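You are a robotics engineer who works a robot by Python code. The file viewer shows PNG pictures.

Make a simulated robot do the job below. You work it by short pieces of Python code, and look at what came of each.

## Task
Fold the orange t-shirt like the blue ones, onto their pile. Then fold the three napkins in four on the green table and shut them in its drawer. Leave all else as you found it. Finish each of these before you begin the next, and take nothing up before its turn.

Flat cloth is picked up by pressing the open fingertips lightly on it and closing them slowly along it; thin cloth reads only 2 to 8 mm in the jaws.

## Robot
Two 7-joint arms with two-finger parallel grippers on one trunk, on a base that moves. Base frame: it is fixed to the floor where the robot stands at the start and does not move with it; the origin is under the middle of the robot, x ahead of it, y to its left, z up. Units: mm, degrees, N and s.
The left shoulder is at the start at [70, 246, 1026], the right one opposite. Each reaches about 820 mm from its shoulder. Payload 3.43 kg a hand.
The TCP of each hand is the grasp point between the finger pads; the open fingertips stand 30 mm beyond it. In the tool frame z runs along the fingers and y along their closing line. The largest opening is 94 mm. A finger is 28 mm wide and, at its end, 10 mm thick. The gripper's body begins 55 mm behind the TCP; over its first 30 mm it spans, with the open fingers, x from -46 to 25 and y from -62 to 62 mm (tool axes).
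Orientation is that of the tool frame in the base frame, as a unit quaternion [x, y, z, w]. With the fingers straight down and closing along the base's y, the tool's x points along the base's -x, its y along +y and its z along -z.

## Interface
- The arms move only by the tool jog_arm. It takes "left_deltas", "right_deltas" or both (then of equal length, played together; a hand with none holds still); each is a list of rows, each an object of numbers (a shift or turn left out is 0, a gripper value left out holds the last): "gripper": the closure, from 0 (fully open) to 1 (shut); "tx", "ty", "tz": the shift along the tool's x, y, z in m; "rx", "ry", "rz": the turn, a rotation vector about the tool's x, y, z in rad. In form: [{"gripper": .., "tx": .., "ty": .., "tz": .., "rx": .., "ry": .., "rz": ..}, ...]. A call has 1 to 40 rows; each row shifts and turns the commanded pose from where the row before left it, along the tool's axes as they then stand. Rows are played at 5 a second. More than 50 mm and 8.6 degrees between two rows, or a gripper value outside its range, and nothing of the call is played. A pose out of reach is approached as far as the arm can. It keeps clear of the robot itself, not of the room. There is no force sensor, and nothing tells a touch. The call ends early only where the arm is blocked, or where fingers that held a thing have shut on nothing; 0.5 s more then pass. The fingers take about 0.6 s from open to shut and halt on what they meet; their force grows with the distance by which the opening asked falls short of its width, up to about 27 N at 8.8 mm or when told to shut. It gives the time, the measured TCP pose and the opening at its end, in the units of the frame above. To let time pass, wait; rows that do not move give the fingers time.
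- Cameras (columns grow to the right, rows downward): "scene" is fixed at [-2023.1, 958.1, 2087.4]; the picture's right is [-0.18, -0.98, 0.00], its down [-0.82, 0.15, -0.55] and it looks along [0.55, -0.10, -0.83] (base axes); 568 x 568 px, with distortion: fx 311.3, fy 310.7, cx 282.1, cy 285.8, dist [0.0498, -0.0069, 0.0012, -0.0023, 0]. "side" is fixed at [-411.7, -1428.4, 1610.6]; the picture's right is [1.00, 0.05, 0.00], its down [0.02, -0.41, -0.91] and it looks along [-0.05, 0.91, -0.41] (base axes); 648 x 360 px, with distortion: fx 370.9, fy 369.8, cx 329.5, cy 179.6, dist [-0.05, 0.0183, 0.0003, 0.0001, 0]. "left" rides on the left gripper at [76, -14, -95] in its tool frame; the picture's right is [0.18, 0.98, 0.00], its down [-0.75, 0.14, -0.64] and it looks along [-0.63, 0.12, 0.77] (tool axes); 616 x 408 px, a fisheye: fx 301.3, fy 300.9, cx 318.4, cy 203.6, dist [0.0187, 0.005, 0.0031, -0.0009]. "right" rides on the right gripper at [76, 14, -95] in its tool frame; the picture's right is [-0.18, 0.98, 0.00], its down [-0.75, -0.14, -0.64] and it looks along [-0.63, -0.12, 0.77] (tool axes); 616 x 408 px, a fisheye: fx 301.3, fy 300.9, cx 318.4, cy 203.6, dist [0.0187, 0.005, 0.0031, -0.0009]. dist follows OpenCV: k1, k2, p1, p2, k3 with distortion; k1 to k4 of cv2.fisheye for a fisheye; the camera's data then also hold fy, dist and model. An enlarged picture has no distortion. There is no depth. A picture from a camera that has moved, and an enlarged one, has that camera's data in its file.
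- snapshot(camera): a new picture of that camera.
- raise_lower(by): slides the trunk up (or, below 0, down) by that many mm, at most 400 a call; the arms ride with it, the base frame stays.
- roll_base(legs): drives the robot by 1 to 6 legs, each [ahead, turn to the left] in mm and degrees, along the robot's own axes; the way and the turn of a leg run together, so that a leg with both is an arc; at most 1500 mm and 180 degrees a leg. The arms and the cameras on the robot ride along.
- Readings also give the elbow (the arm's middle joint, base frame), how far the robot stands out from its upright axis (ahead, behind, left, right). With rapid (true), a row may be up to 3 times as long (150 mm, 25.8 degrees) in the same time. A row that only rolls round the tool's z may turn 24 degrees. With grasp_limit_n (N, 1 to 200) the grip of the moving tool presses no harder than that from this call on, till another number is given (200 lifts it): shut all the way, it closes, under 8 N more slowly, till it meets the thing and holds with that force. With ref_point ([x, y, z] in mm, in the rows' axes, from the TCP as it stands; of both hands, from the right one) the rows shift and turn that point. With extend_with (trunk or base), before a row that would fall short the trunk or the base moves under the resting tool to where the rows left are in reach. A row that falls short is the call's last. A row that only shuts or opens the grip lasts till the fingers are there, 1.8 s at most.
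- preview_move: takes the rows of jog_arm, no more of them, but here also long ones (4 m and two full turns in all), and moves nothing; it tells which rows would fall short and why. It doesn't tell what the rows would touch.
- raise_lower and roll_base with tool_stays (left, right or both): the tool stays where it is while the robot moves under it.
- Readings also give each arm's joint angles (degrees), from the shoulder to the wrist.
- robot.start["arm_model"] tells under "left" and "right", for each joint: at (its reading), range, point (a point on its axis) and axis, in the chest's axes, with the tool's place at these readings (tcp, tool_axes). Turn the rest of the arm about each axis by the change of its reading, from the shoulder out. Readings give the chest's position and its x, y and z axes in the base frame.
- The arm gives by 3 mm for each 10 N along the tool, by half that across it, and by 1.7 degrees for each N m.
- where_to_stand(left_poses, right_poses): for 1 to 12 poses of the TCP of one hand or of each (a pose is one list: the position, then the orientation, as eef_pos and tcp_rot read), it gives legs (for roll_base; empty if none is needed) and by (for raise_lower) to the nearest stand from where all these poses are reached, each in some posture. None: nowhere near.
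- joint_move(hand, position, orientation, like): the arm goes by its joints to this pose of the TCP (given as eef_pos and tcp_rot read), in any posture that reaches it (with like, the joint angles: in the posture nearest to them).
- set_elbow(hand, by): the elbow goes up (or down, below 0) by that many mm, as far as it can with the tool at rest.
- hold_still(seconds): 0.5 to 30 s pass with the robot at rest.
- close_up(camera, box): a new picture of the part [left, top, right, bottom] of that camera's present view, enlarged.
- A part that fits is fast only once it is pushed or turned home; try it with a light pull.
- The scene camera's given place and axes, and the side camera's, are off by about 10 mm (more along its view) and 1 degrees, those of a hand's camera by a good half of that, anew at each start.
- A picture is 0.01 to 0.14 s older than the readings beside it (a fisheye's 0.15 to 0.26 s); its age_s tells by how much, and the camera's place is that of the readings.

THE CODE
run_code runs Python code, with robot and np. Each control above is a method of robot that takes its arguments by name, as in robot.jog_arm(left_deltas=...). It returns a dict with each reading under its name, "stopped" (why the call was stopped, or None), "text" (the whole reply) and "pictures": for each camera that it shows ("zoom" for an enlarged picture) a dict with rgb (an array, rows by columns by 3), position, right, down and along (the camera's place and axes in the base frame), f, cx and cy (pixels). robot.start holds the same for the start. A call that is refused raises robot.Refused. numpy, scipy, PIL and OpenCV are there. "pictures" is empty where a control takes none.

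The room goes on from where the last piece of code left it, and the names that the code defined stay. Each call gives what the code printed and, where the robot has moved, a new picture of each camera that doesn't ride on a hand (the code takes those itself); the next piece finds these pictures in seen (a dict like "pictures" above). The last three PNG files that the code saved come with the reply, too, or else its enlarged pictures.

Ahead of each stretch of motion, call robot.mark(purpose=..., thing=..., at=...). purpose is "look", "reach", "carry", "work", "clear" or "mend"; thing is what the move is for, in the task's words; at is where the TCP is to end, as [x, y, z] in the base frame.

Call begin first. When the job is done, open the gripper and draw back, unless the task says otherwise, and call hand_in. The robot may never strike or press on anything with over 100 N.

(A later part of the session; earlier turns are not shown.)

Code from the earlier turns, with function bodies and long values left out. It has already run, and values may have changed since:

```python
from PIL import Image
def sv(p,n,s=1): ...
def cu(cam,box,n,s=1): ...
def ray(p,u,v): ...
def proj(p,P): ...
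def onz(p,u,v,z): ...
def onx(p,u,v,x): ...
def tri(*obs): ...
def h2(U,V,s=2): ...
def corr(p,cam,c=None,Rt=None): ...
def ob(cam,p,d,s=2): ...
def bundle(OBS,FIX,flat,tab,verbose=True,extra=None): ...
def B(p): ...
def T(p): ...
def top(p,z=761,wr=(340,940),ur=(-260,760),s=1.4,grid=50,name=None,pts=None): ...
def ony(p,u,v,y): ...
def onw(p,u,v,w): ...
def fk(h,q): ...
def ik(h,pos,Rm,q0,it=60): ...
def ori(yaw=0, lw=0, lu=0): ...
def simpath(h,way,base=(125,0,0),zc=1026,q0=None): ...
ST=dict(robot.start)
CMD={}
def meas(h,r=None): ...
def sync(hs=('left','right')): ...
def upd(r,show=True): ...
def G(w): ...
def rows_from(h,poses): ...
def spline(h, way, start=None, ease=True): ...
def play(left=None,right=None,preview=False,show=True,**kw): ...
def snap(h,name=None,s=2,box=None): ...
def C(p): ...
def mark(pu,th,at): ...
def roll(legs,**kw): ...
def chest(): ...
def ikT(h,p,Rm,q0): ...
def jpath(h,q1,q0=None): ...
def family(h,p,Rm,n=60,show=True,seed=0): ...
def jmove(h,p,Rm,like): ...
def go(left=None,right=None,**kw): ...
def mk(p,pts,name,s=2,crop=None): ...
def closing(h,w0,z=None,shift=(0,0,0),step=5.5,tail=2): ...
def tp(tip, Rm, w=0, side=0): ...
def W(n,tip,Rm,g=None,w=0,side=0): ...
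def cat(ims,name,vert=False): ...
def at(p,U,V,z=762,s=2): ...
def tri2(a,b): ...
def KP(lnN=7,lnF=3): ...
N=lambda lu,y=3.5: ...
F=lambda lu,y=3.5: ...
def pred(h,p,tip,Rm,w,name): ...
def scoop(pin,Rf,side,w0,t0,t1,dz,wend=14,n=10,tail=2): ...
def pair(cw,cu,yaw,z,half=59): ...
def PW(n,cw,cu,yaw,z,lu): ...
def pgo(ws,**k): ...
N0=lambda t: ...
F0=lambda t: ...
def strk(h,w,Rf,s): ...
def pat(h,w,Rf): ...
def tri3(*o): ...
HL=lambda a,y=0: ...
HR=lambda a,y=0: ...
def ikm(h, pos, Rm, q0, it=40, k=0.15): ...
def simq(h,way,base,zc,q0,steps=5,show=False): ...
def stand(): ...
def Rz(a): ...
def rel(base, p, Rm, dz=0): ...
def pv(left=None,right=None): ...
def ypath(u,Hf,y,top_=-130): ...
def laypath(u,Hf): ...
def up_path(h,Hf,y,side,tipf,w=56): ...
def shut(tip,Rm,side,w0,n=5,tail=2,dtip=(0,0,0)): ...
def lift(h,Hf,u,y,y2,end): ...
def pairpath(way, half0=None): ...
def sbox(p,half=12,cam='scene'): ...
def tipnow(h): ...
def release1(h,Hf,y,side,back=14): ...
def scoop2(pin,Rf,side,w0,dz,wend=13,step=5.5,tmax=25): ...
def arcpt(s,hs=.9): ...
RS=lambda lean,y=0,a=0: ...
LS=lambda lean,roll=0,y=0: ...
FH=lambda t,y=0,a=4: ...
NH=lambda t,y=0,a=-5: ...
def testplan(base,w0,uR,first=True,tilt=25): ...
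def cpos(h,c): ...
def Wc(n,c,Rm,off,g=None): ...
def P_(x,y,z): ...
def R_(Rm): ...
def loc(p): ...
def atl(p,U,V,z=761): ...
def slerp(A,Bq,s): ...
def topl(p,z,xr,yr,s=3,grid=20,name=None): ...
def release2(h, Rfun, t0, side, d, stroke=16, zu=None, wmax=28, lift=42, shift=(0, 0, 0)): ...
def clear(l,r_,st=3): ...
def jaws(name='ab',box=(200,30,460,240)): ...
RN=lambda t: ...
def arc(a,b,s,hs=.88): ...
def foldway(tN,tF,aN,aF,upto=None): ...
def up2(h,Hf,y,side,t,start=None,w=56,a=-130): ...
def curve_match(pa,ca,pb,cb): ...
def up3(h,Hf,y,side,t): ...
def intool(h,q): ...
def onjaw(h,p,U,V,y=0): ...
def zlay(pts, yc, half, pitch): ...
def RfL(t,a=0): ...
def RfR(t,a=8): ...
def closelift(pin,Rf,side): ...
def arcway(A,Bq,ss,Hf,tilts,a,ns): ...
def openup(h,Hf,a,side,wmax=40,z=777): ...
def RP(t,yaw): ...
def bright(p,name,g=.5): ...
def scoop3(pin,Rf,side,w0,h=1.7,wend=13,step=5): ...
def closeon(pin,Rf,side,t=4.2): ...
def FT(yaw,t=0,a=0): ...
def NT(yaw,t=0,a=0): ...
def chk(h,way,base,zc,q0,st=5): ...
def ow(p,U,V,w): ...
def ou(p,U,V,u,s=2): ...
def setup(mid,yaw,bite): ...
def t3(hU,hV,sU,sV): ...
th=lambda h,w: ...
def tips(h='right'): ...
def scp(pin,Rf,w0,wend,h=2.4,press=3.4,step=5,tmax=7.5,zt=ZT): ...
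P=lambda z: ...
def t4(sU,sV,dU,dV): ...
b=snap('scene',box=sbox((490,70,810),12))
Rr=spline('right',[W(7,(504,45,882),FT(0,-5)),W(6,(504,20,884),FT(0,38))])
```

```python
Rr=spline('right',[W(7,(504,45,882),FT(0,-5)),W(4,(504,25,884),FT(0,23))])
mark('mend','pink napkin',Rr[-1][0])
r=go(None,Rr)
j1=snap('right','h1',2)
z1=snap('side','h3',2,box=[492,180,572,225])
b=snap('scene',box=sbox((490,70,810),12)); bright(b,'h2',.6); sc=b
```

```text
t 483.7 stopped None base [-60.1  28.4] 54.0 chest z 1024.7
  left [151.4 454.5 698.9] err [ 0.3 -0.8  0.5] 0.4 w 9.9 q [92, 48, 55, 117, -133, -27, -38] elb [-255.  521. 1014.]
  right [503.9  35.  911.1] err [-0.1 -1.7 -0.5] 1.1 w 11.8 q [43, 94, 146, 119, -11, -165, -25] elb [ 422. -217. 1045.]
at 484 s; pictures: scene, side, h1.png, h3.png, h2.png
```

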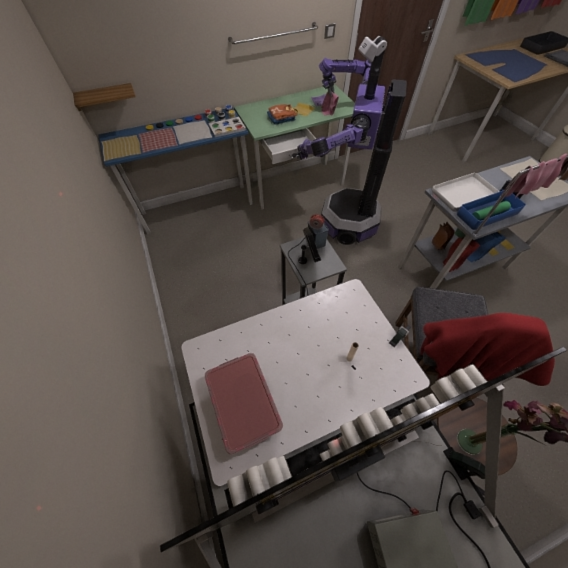

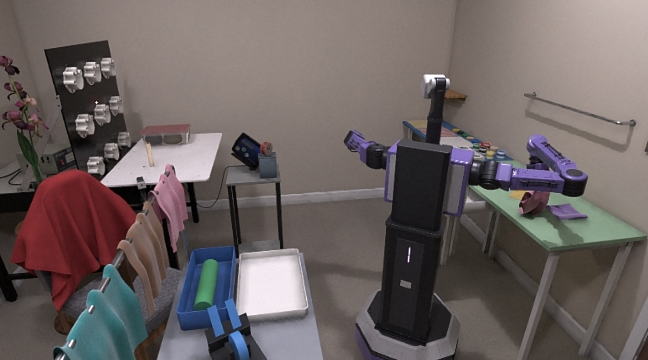

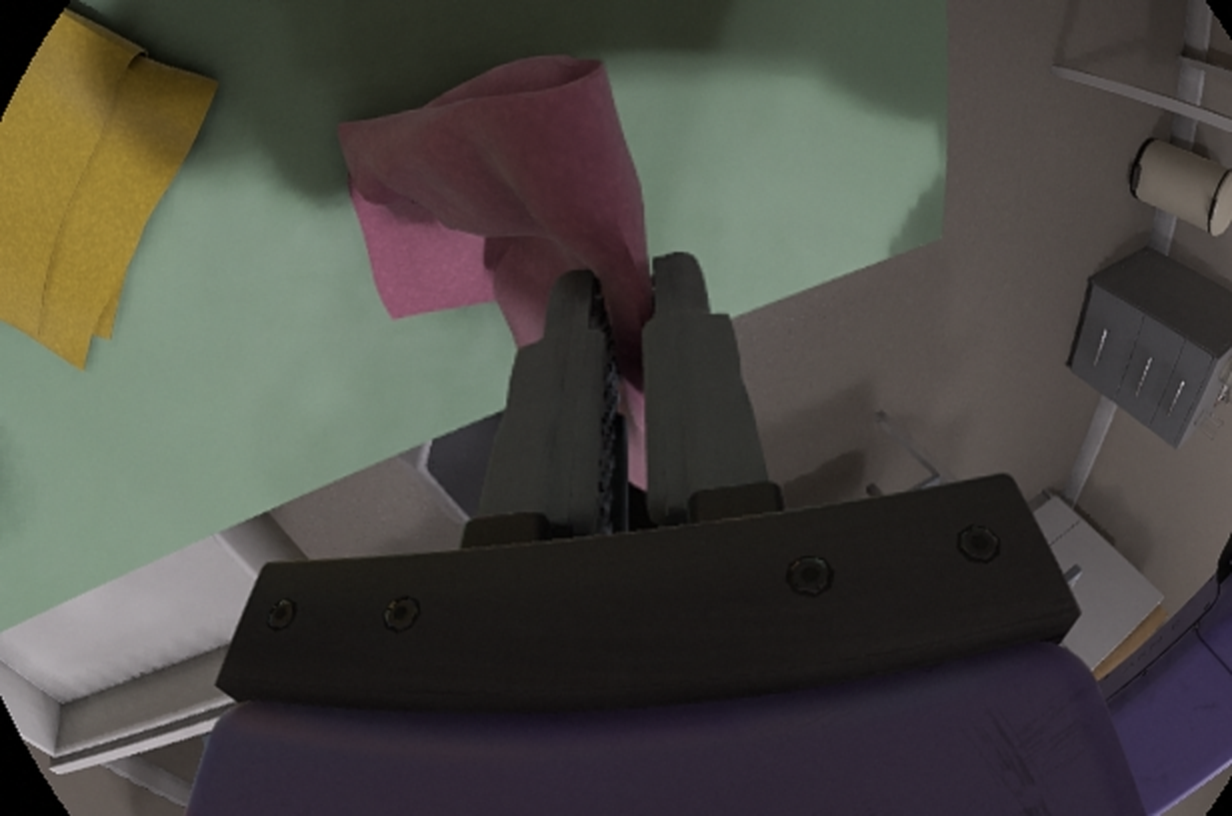

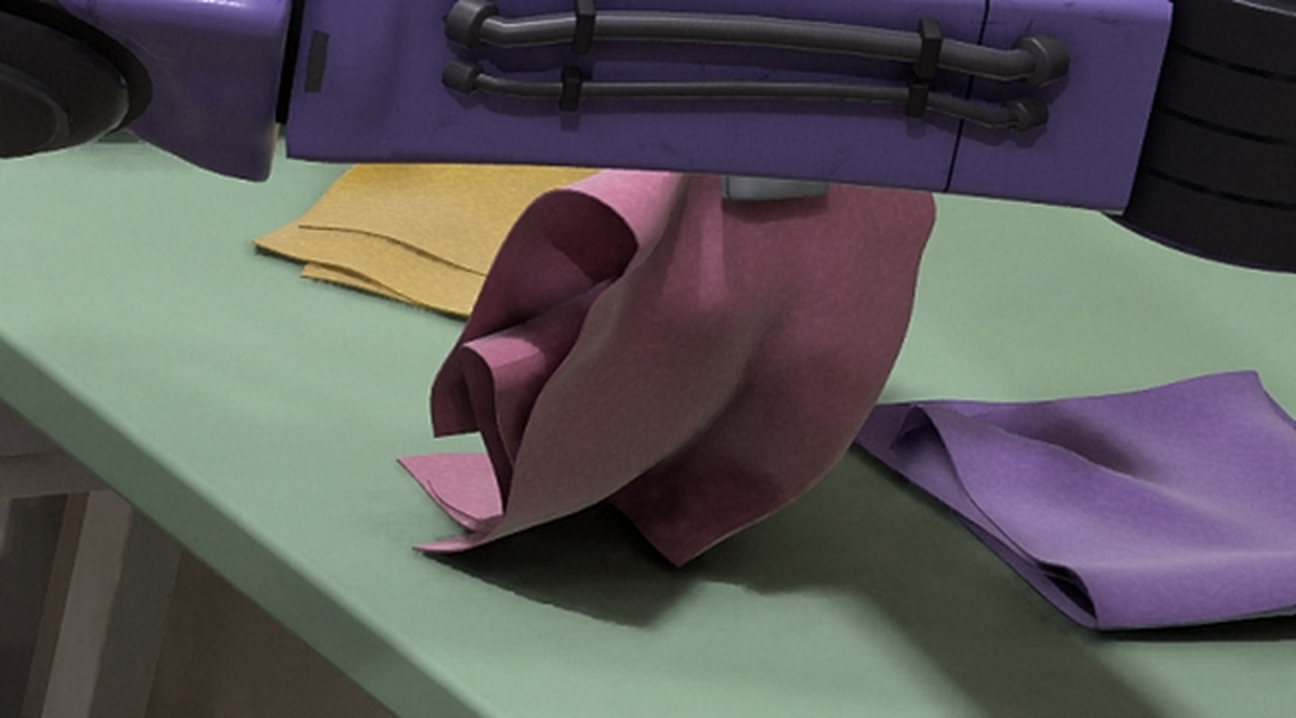

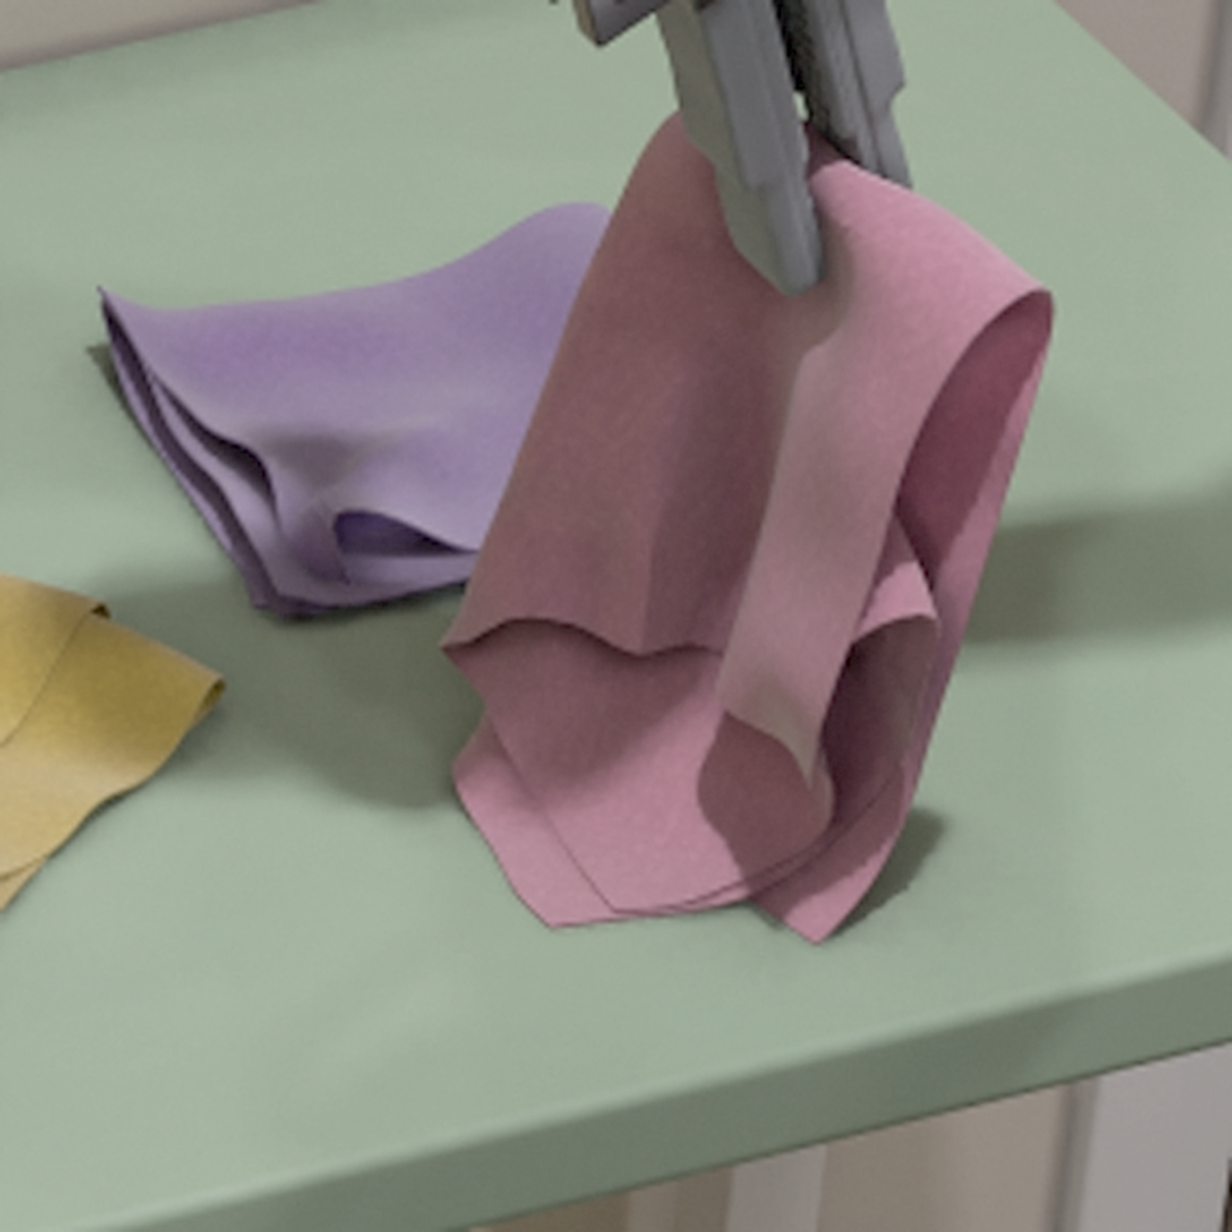

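```python
Rr=spline('right',[W(4,(504,-15,870),FT(0,19)),W(4,(504,-52,835),FT(0,12)),W(4,(504,-78,795),FT(0,4)),W(3,(504,-86,772),FT(0,-3))])
mark('mend','pink napkin',Rr[-1][0])
r=go(None,Rr)
j1=snap('right','h1',2)
z1=snap('side','h3',2,box=[508,198,580,238])
b=snap('scene',box=sbox((495,0,775),12)); bright(b,'h2',.6); sc=b
```

```text
t 487.3 stopped None base [-60.1  28.4] 54.0 chest z 1025.1
  left [151.3 454.5 698.9] err [ 0.2 -0.8  0.5] 0.4 w 9.9 q [92, 48, 55, 117, -133, -27, -38] elb [-255.  521. 1014.]
  right [503.7 -86.7 799.4] err [-0.3  0.9 -2.6] 1.2 w 12.2 q [85, 132, 86, 128, -61, -94, -102] elb [ 268. -335. 1038.]
at 487 s; pictures: scene, side, h1.png, h3.png, h2.png
```

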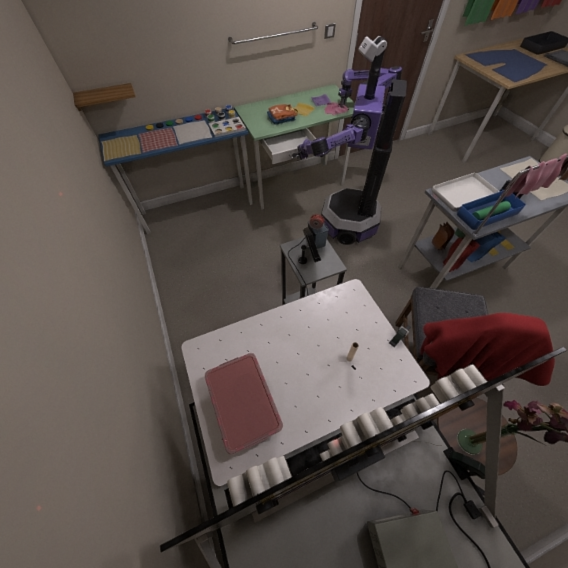

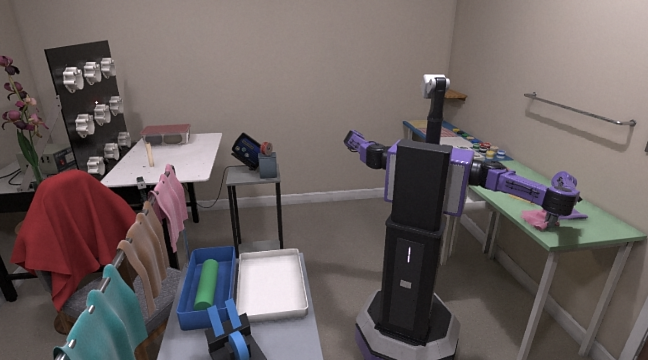

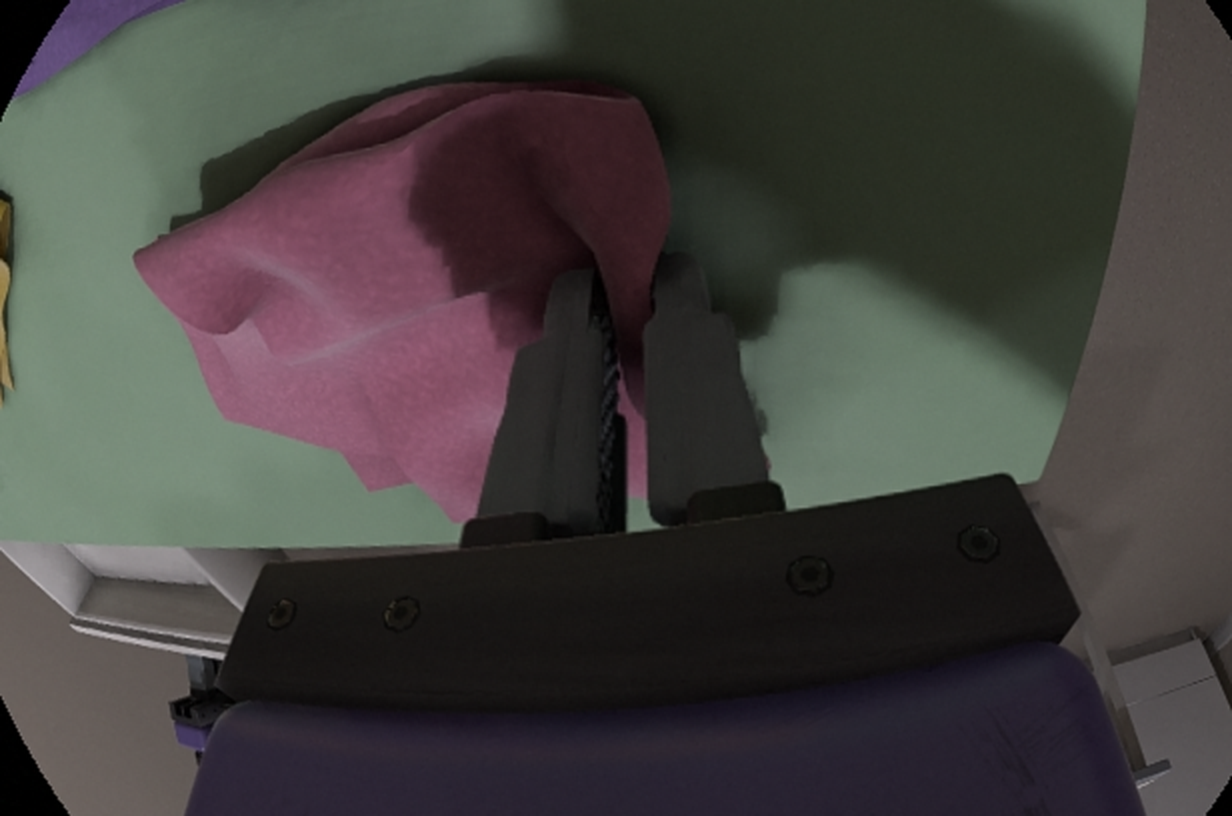

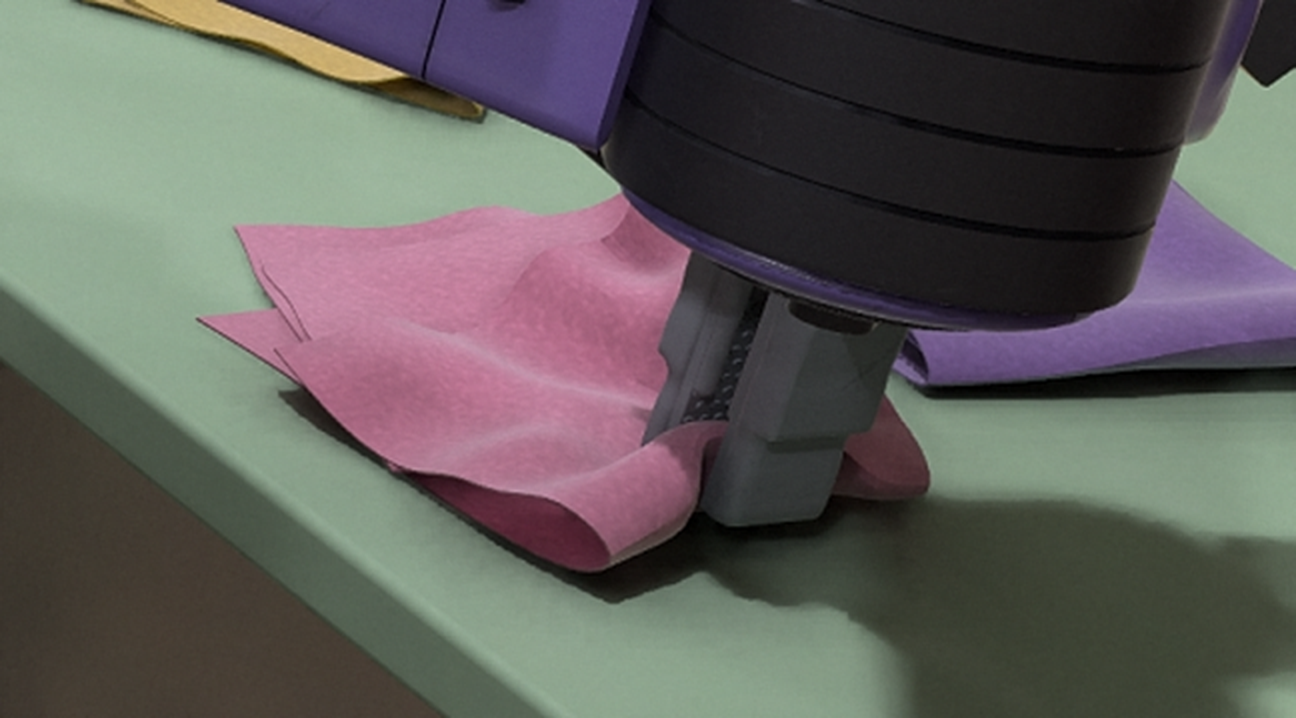

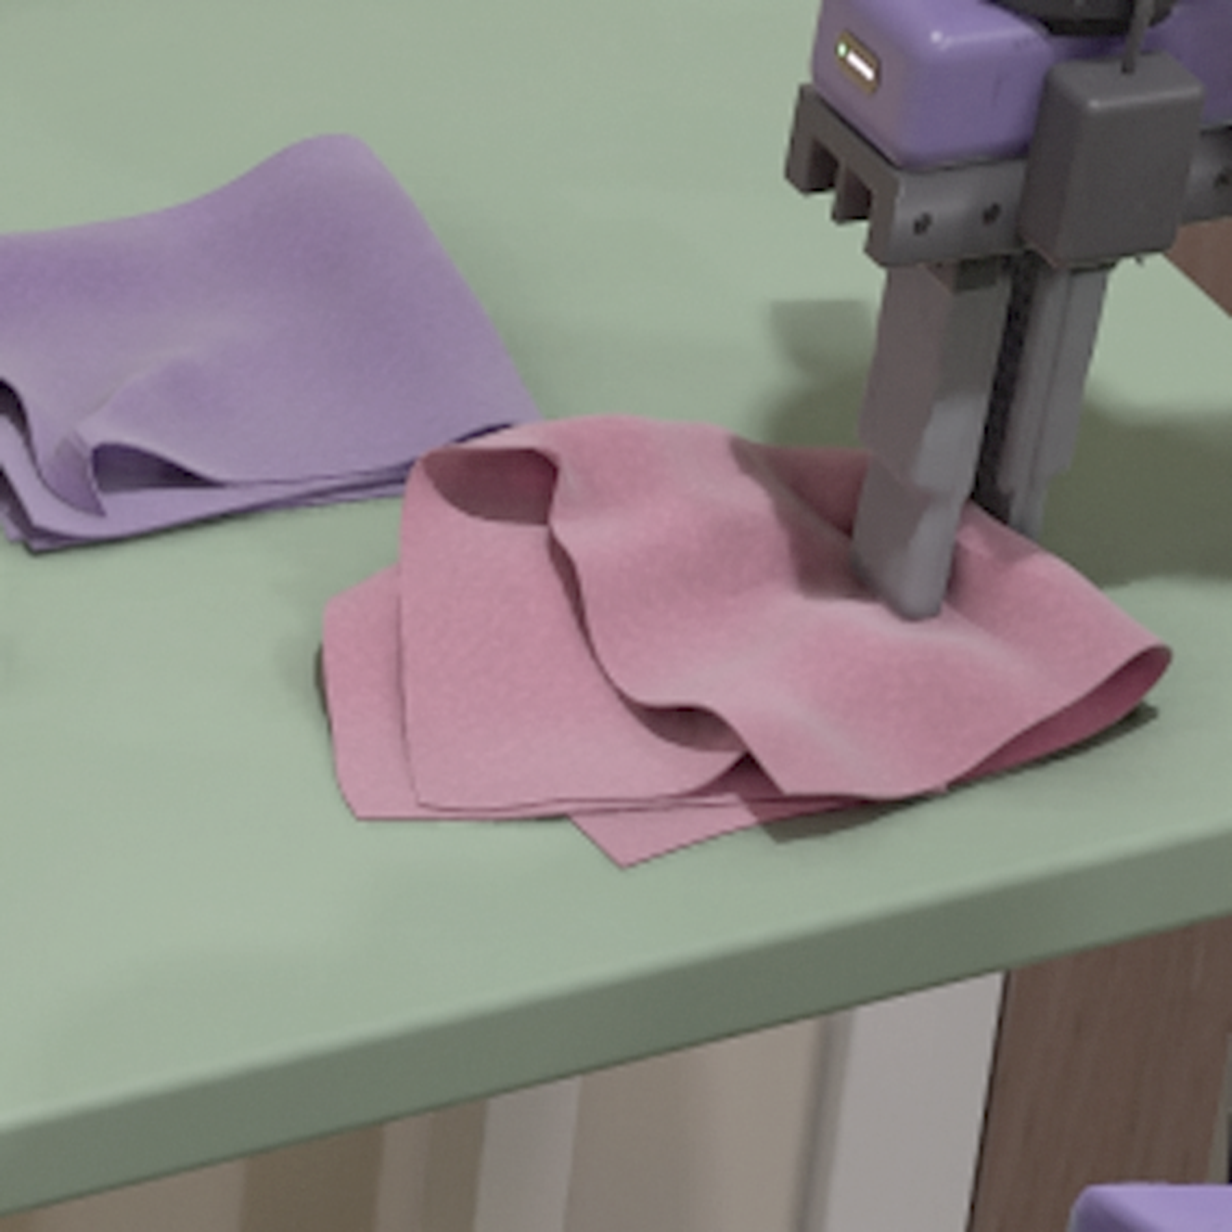

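```python
p,Rm=CMD['right']; s0=p+Rm@np.array([0,6,30.]); s0[2]=768; print(s0)
Rr=spline('right',[W(2,s0,FT(0,-8),G(24),24,1),W(2,s0+[0,2,1],FT(0,-12),G(42),42,1),W(3,s0+[0,8,48],FT(0,-8),G(42),42,1),W(4,(487,-20,850),FT(0,0),G(60))])
mark('mend','pink napkin',Rr[-1][0])
r=go(None,Rr)
j1=snap('right','h1',2)
top(C(j1),z=765,wr=(390,620),ur=(-150,130),s=4.4,grid=20,name='t1')
b=snap('scene',box=sbox((495,-5,775),12)); bright(b,'h2',.6); sc=b
z1=snap('side',None,2,box=[508,198,580,238])
```

```text
[504. -92. 768.]
t 489.9 stopped None base [-60.1  28.4] 54.0 chest z 1025.1
  left [151.5 454.5 698.9] err [ 0.4 -0.8  0.5] 0.4 w 9.9 q [91, 48, 55, 117, -133, -27, -38] elb [-255.  521. 1014.]
  right [486.8 -20.8 878.3] err [-0.2 -0.8 -1.7] 1.3 w 59.8 q [77, 123, 108, 132, -46, -108, -82] elb [ 313. -313. 1065.]
at 490 s; pictures: scene, side, h1.png, t1.png, h2.png
```

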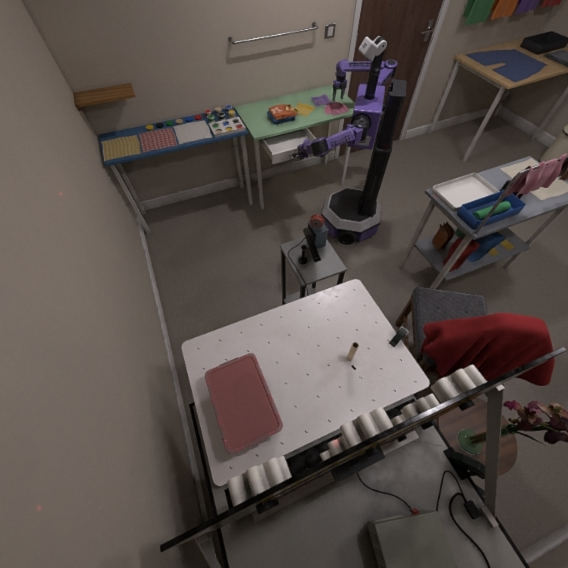

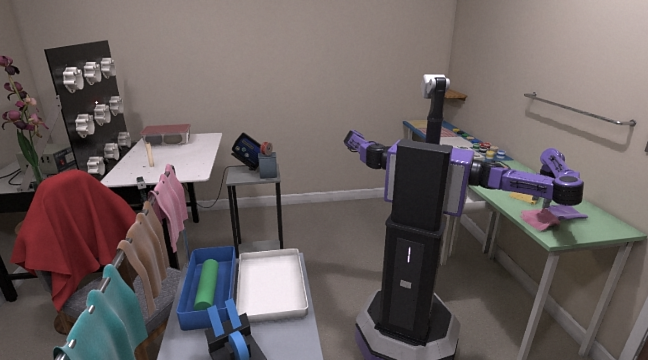

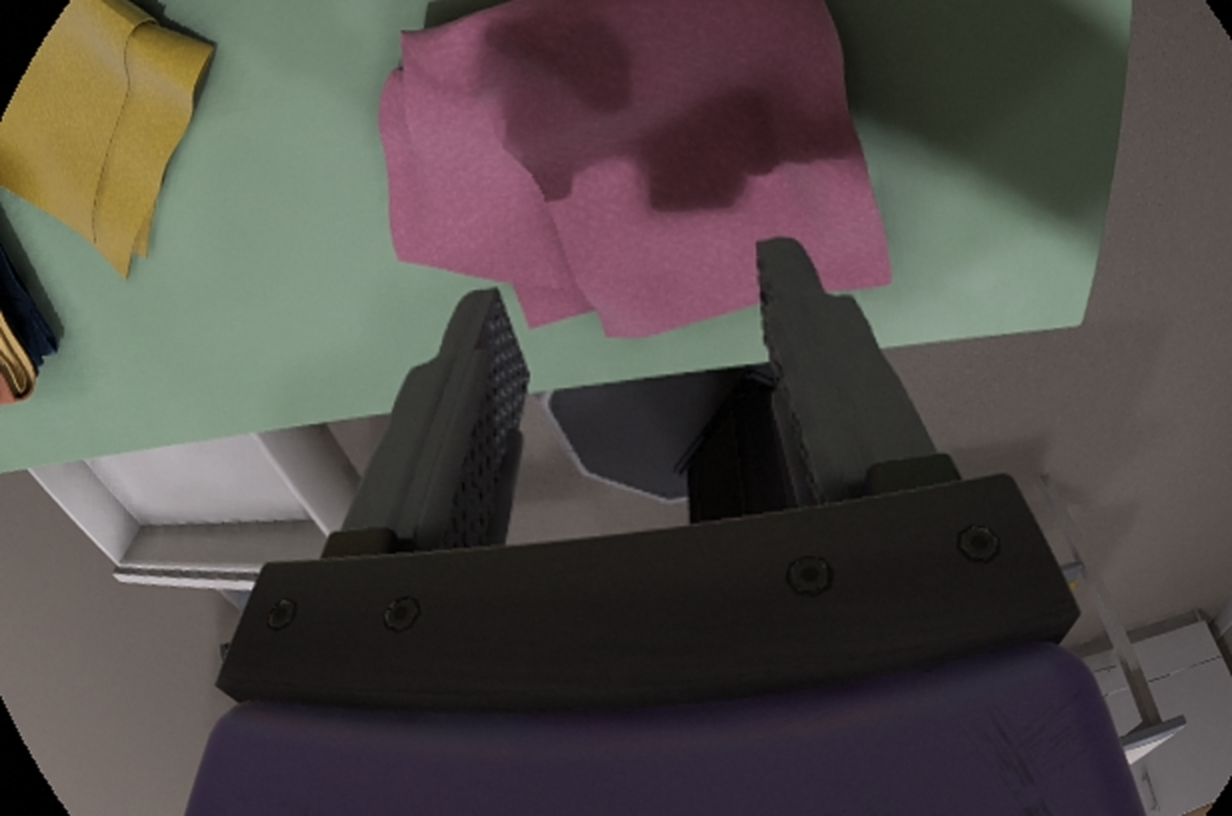

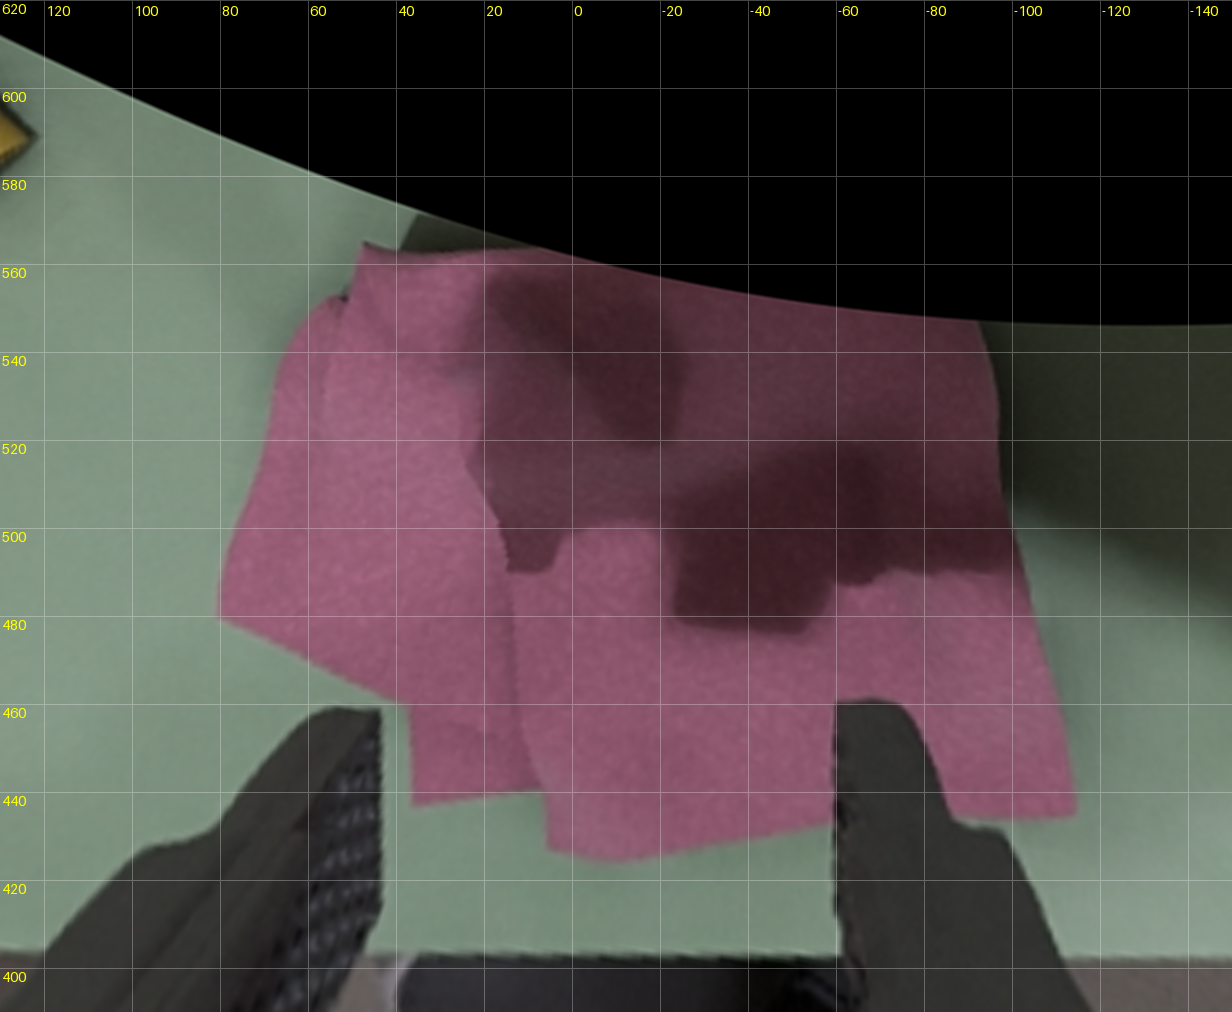

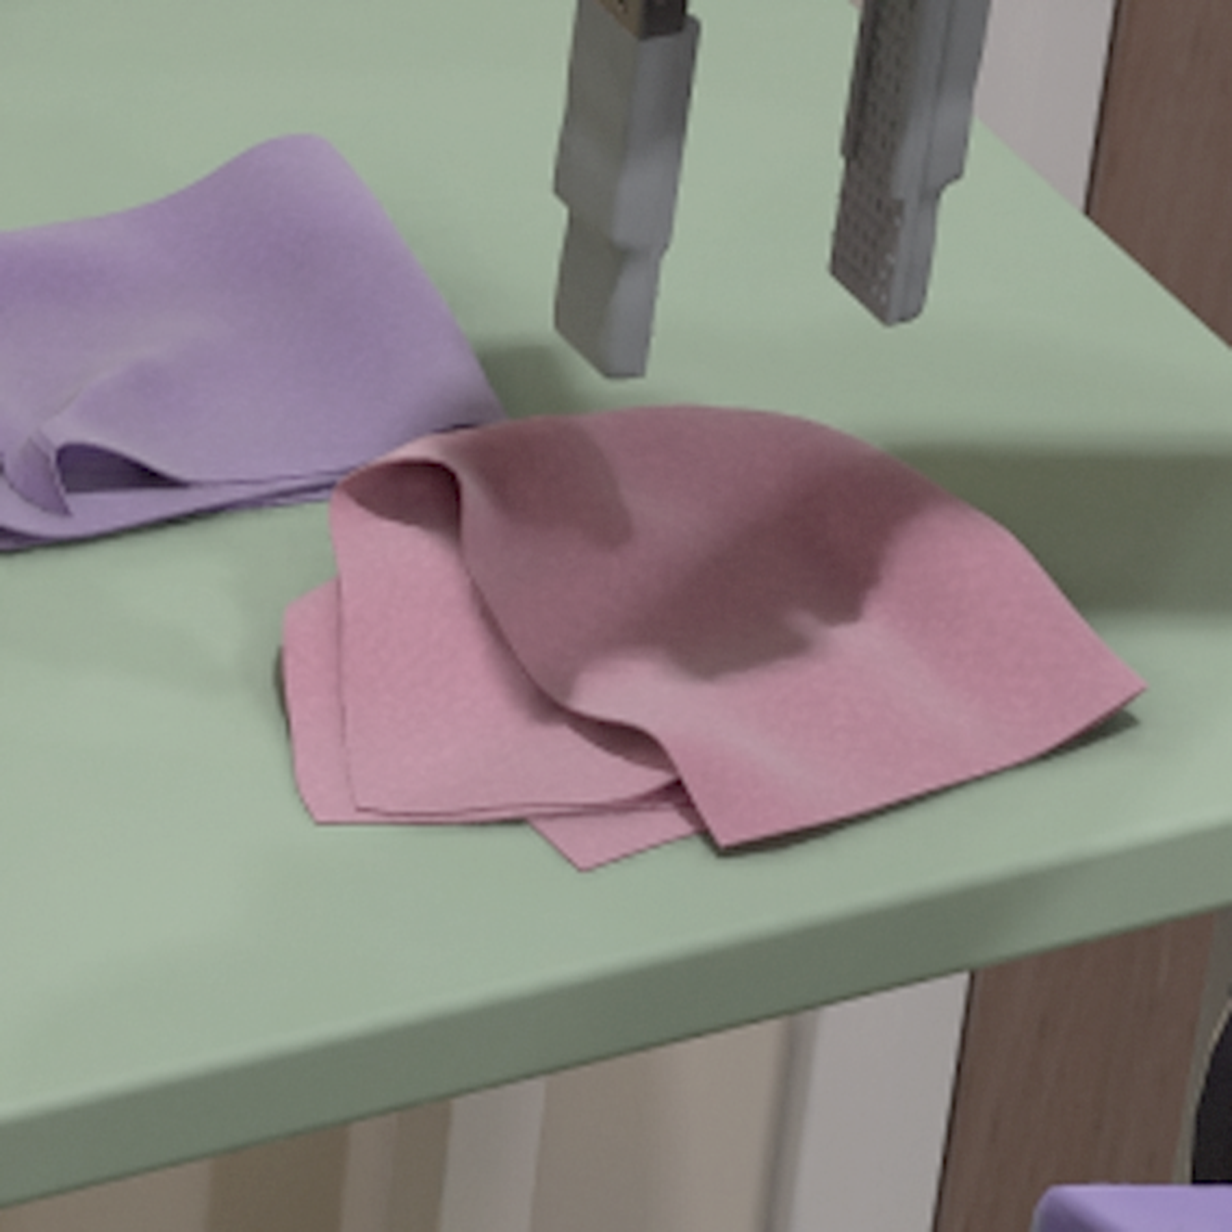

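```python
yawP=-8; dP=Rz(yawP)@np.array([0,1.,0]); cP=np.array([671,-49,0.])+dP*64
Rr=spline('right',[W(8,cP+[-8,0,822],FT(yawP,0),G(54))])
mark('reach','purple napkin',Rr[-1][0])
r=go(None,Rr)
j1=snap('right','h1',2)
top(C(j1),z=765,wr=(570,790),ur=(-100,140),s=4.6,grid=20,name='t1')
z1=snap('side','h3',2,box=[535,195,599,231])
```

```text
t 492.0 stopped None base [-60.1  28.4] 54.0 chest z 1025.1
  left [151.1 454.6 698.9] err [-0.  -0.7  0.5] 0.4 w 9.9 q [92, 48, 55, 117, -133, -27, -38] elb [-255.  521. 1014.]
  right [671.3  14.7 851.1] err [-0.6  0.3 -0.9] 1.0 w 53.8 q [76, 92, 106, 86, -53, -111, -88] elb [ 424. -215. 1029.]
at 492 s; pictures: scene, side, h1.png, t1.png, h3.png
```

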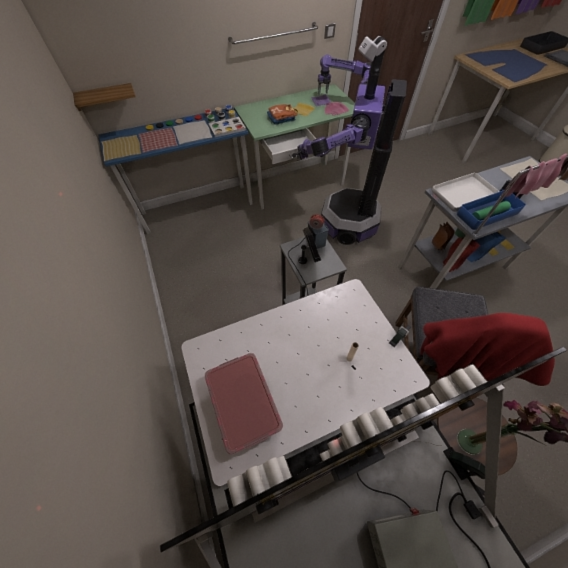

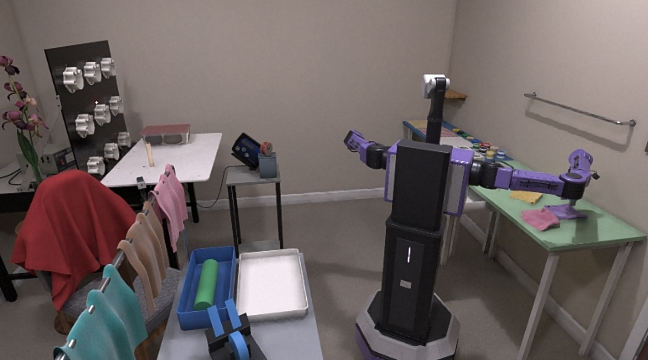

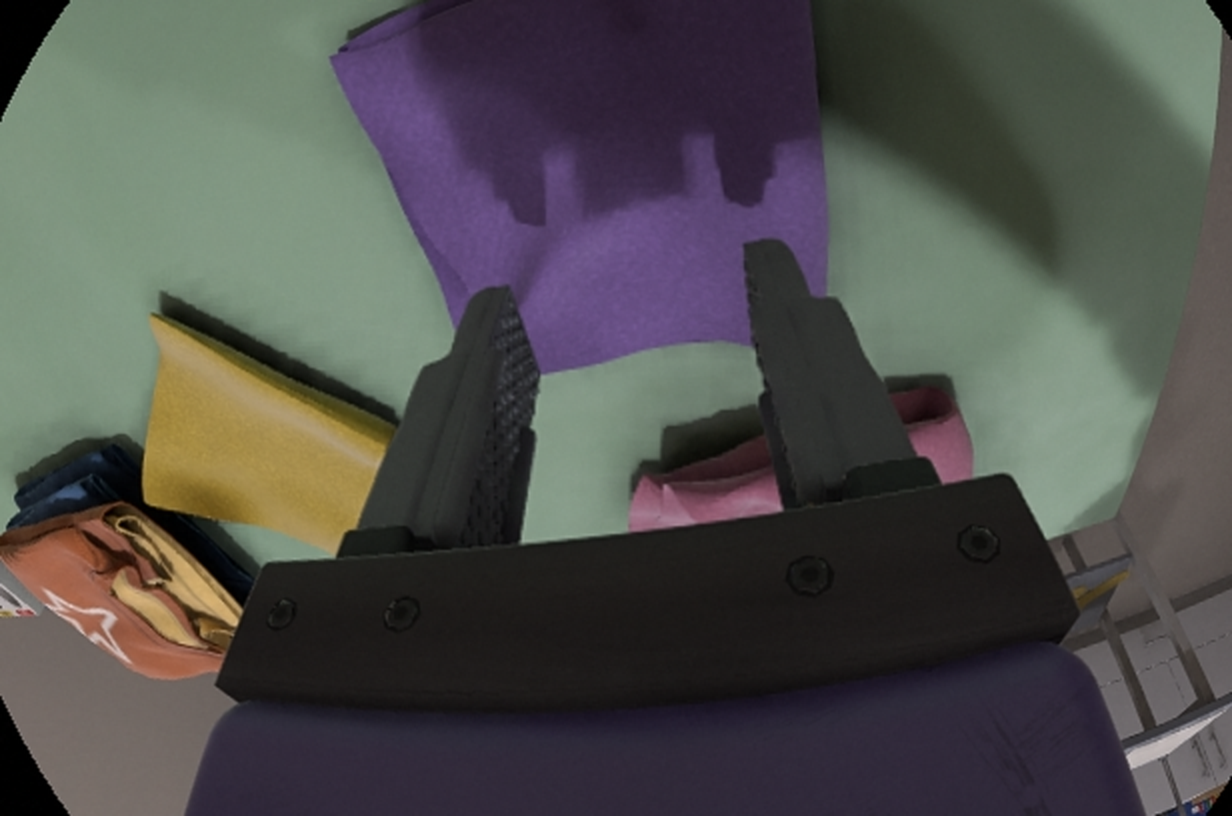

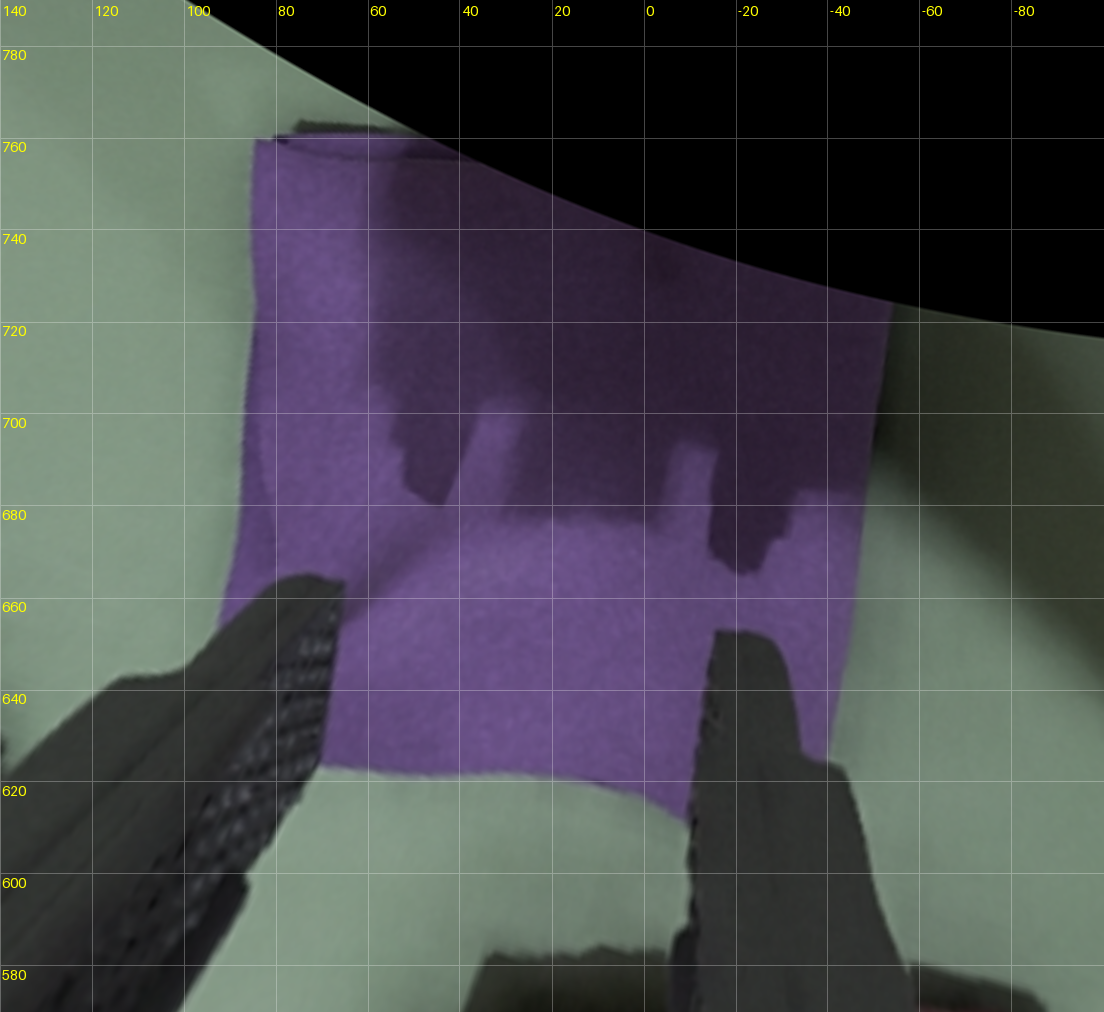

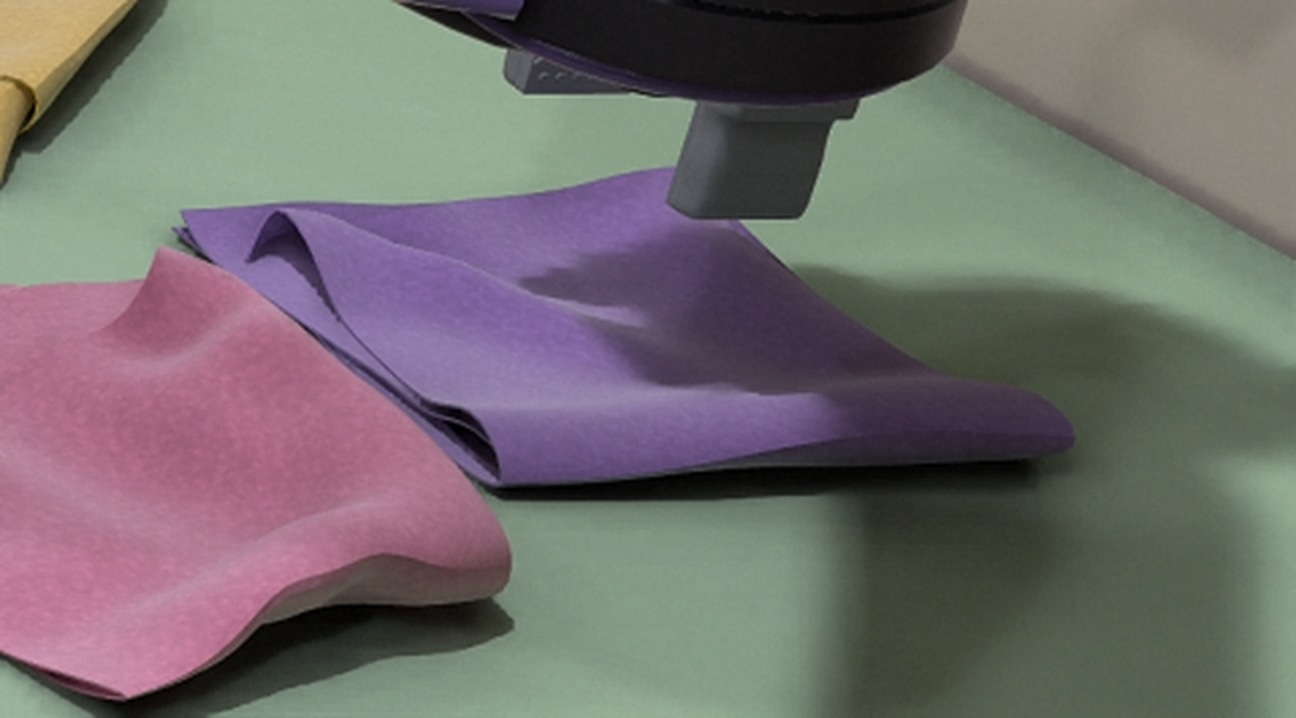

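```python
yawP=-6; cP=np.array([684,17,0.]); Rp=FT(yawP,0); w0=52
pz=cP+[0,0,759.6]
Rr=spline('right',[W(4,cP+[0,0,774],Rp,G(w0)),W(3,pz,Rp,G(w0))])
mark('reach','purple napkin',Rr[-1][0])
r=go(None,Rr); print(tips())
za=snap('side','h1',2,box=[535,195,599,231])
sa=snap('scene',box=sbox((684,17,775),10))
Rr=[(tp(pz,Rp),Rp,G(w)) for w in np.linspace(w0,22,8)[1:]]
r=go(None,Rr); print(tips())
zb=snap('side','h2',2,box=[535,195,599,231])
sb=snap('scene',box=sbox((684,17,775),10))
br=lambda p,g=.6,s=800:Image.fromarray((255*(p['rgb']/255.)**g).astype(np.uint8)).resize((s,s),Image.LANCZOS)
cat([br(sa),br(sb)],'ab')
```

```text
t 493.6 stopped None base [-60.1  28.4] 54.0 chest z 1025.3
  left [151.2 454.6 698.9] err [ 0.1 -0.7  0.5] 0.4 w 9.9 q [91, 48, 56, 117, -133, -27, -38] elb [-255.  521. 1014.]
  right [683.9  18.  792.8] err [-0.1  1.   3.2] 1.2 w 50.9 q [73, 90, 100, 81, -58, -99, -98] elb [ 431. -203. 1021.]
(array([686.6,  44. , 763.3]), array([680.8, -11.6, 762.2]))
t 495.4 stopped None base [-60.1  28.4] 54.0 chest z 1025.2
  left [150.8 454.6 699. ] err [-0.3 -0.7  0.6] 0.4 w 9.9 q [91, 48, 55, 117, -133, -27, -38] elb [-255.  521. 1014.]
  right [683.8  17.5 792.5] err [-0.2  0.5  2.9] 0.9 w 22.1 q [73, 90, 100, 82, -58, -99, -98] elb [ 431. -203. 1021.]
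(array([685. ,  28.9, 762.7]), array([682.2,   2. , 762.2]))
at 495 s; pictures: scene, side, h1.png, h2.png, ab.png
```

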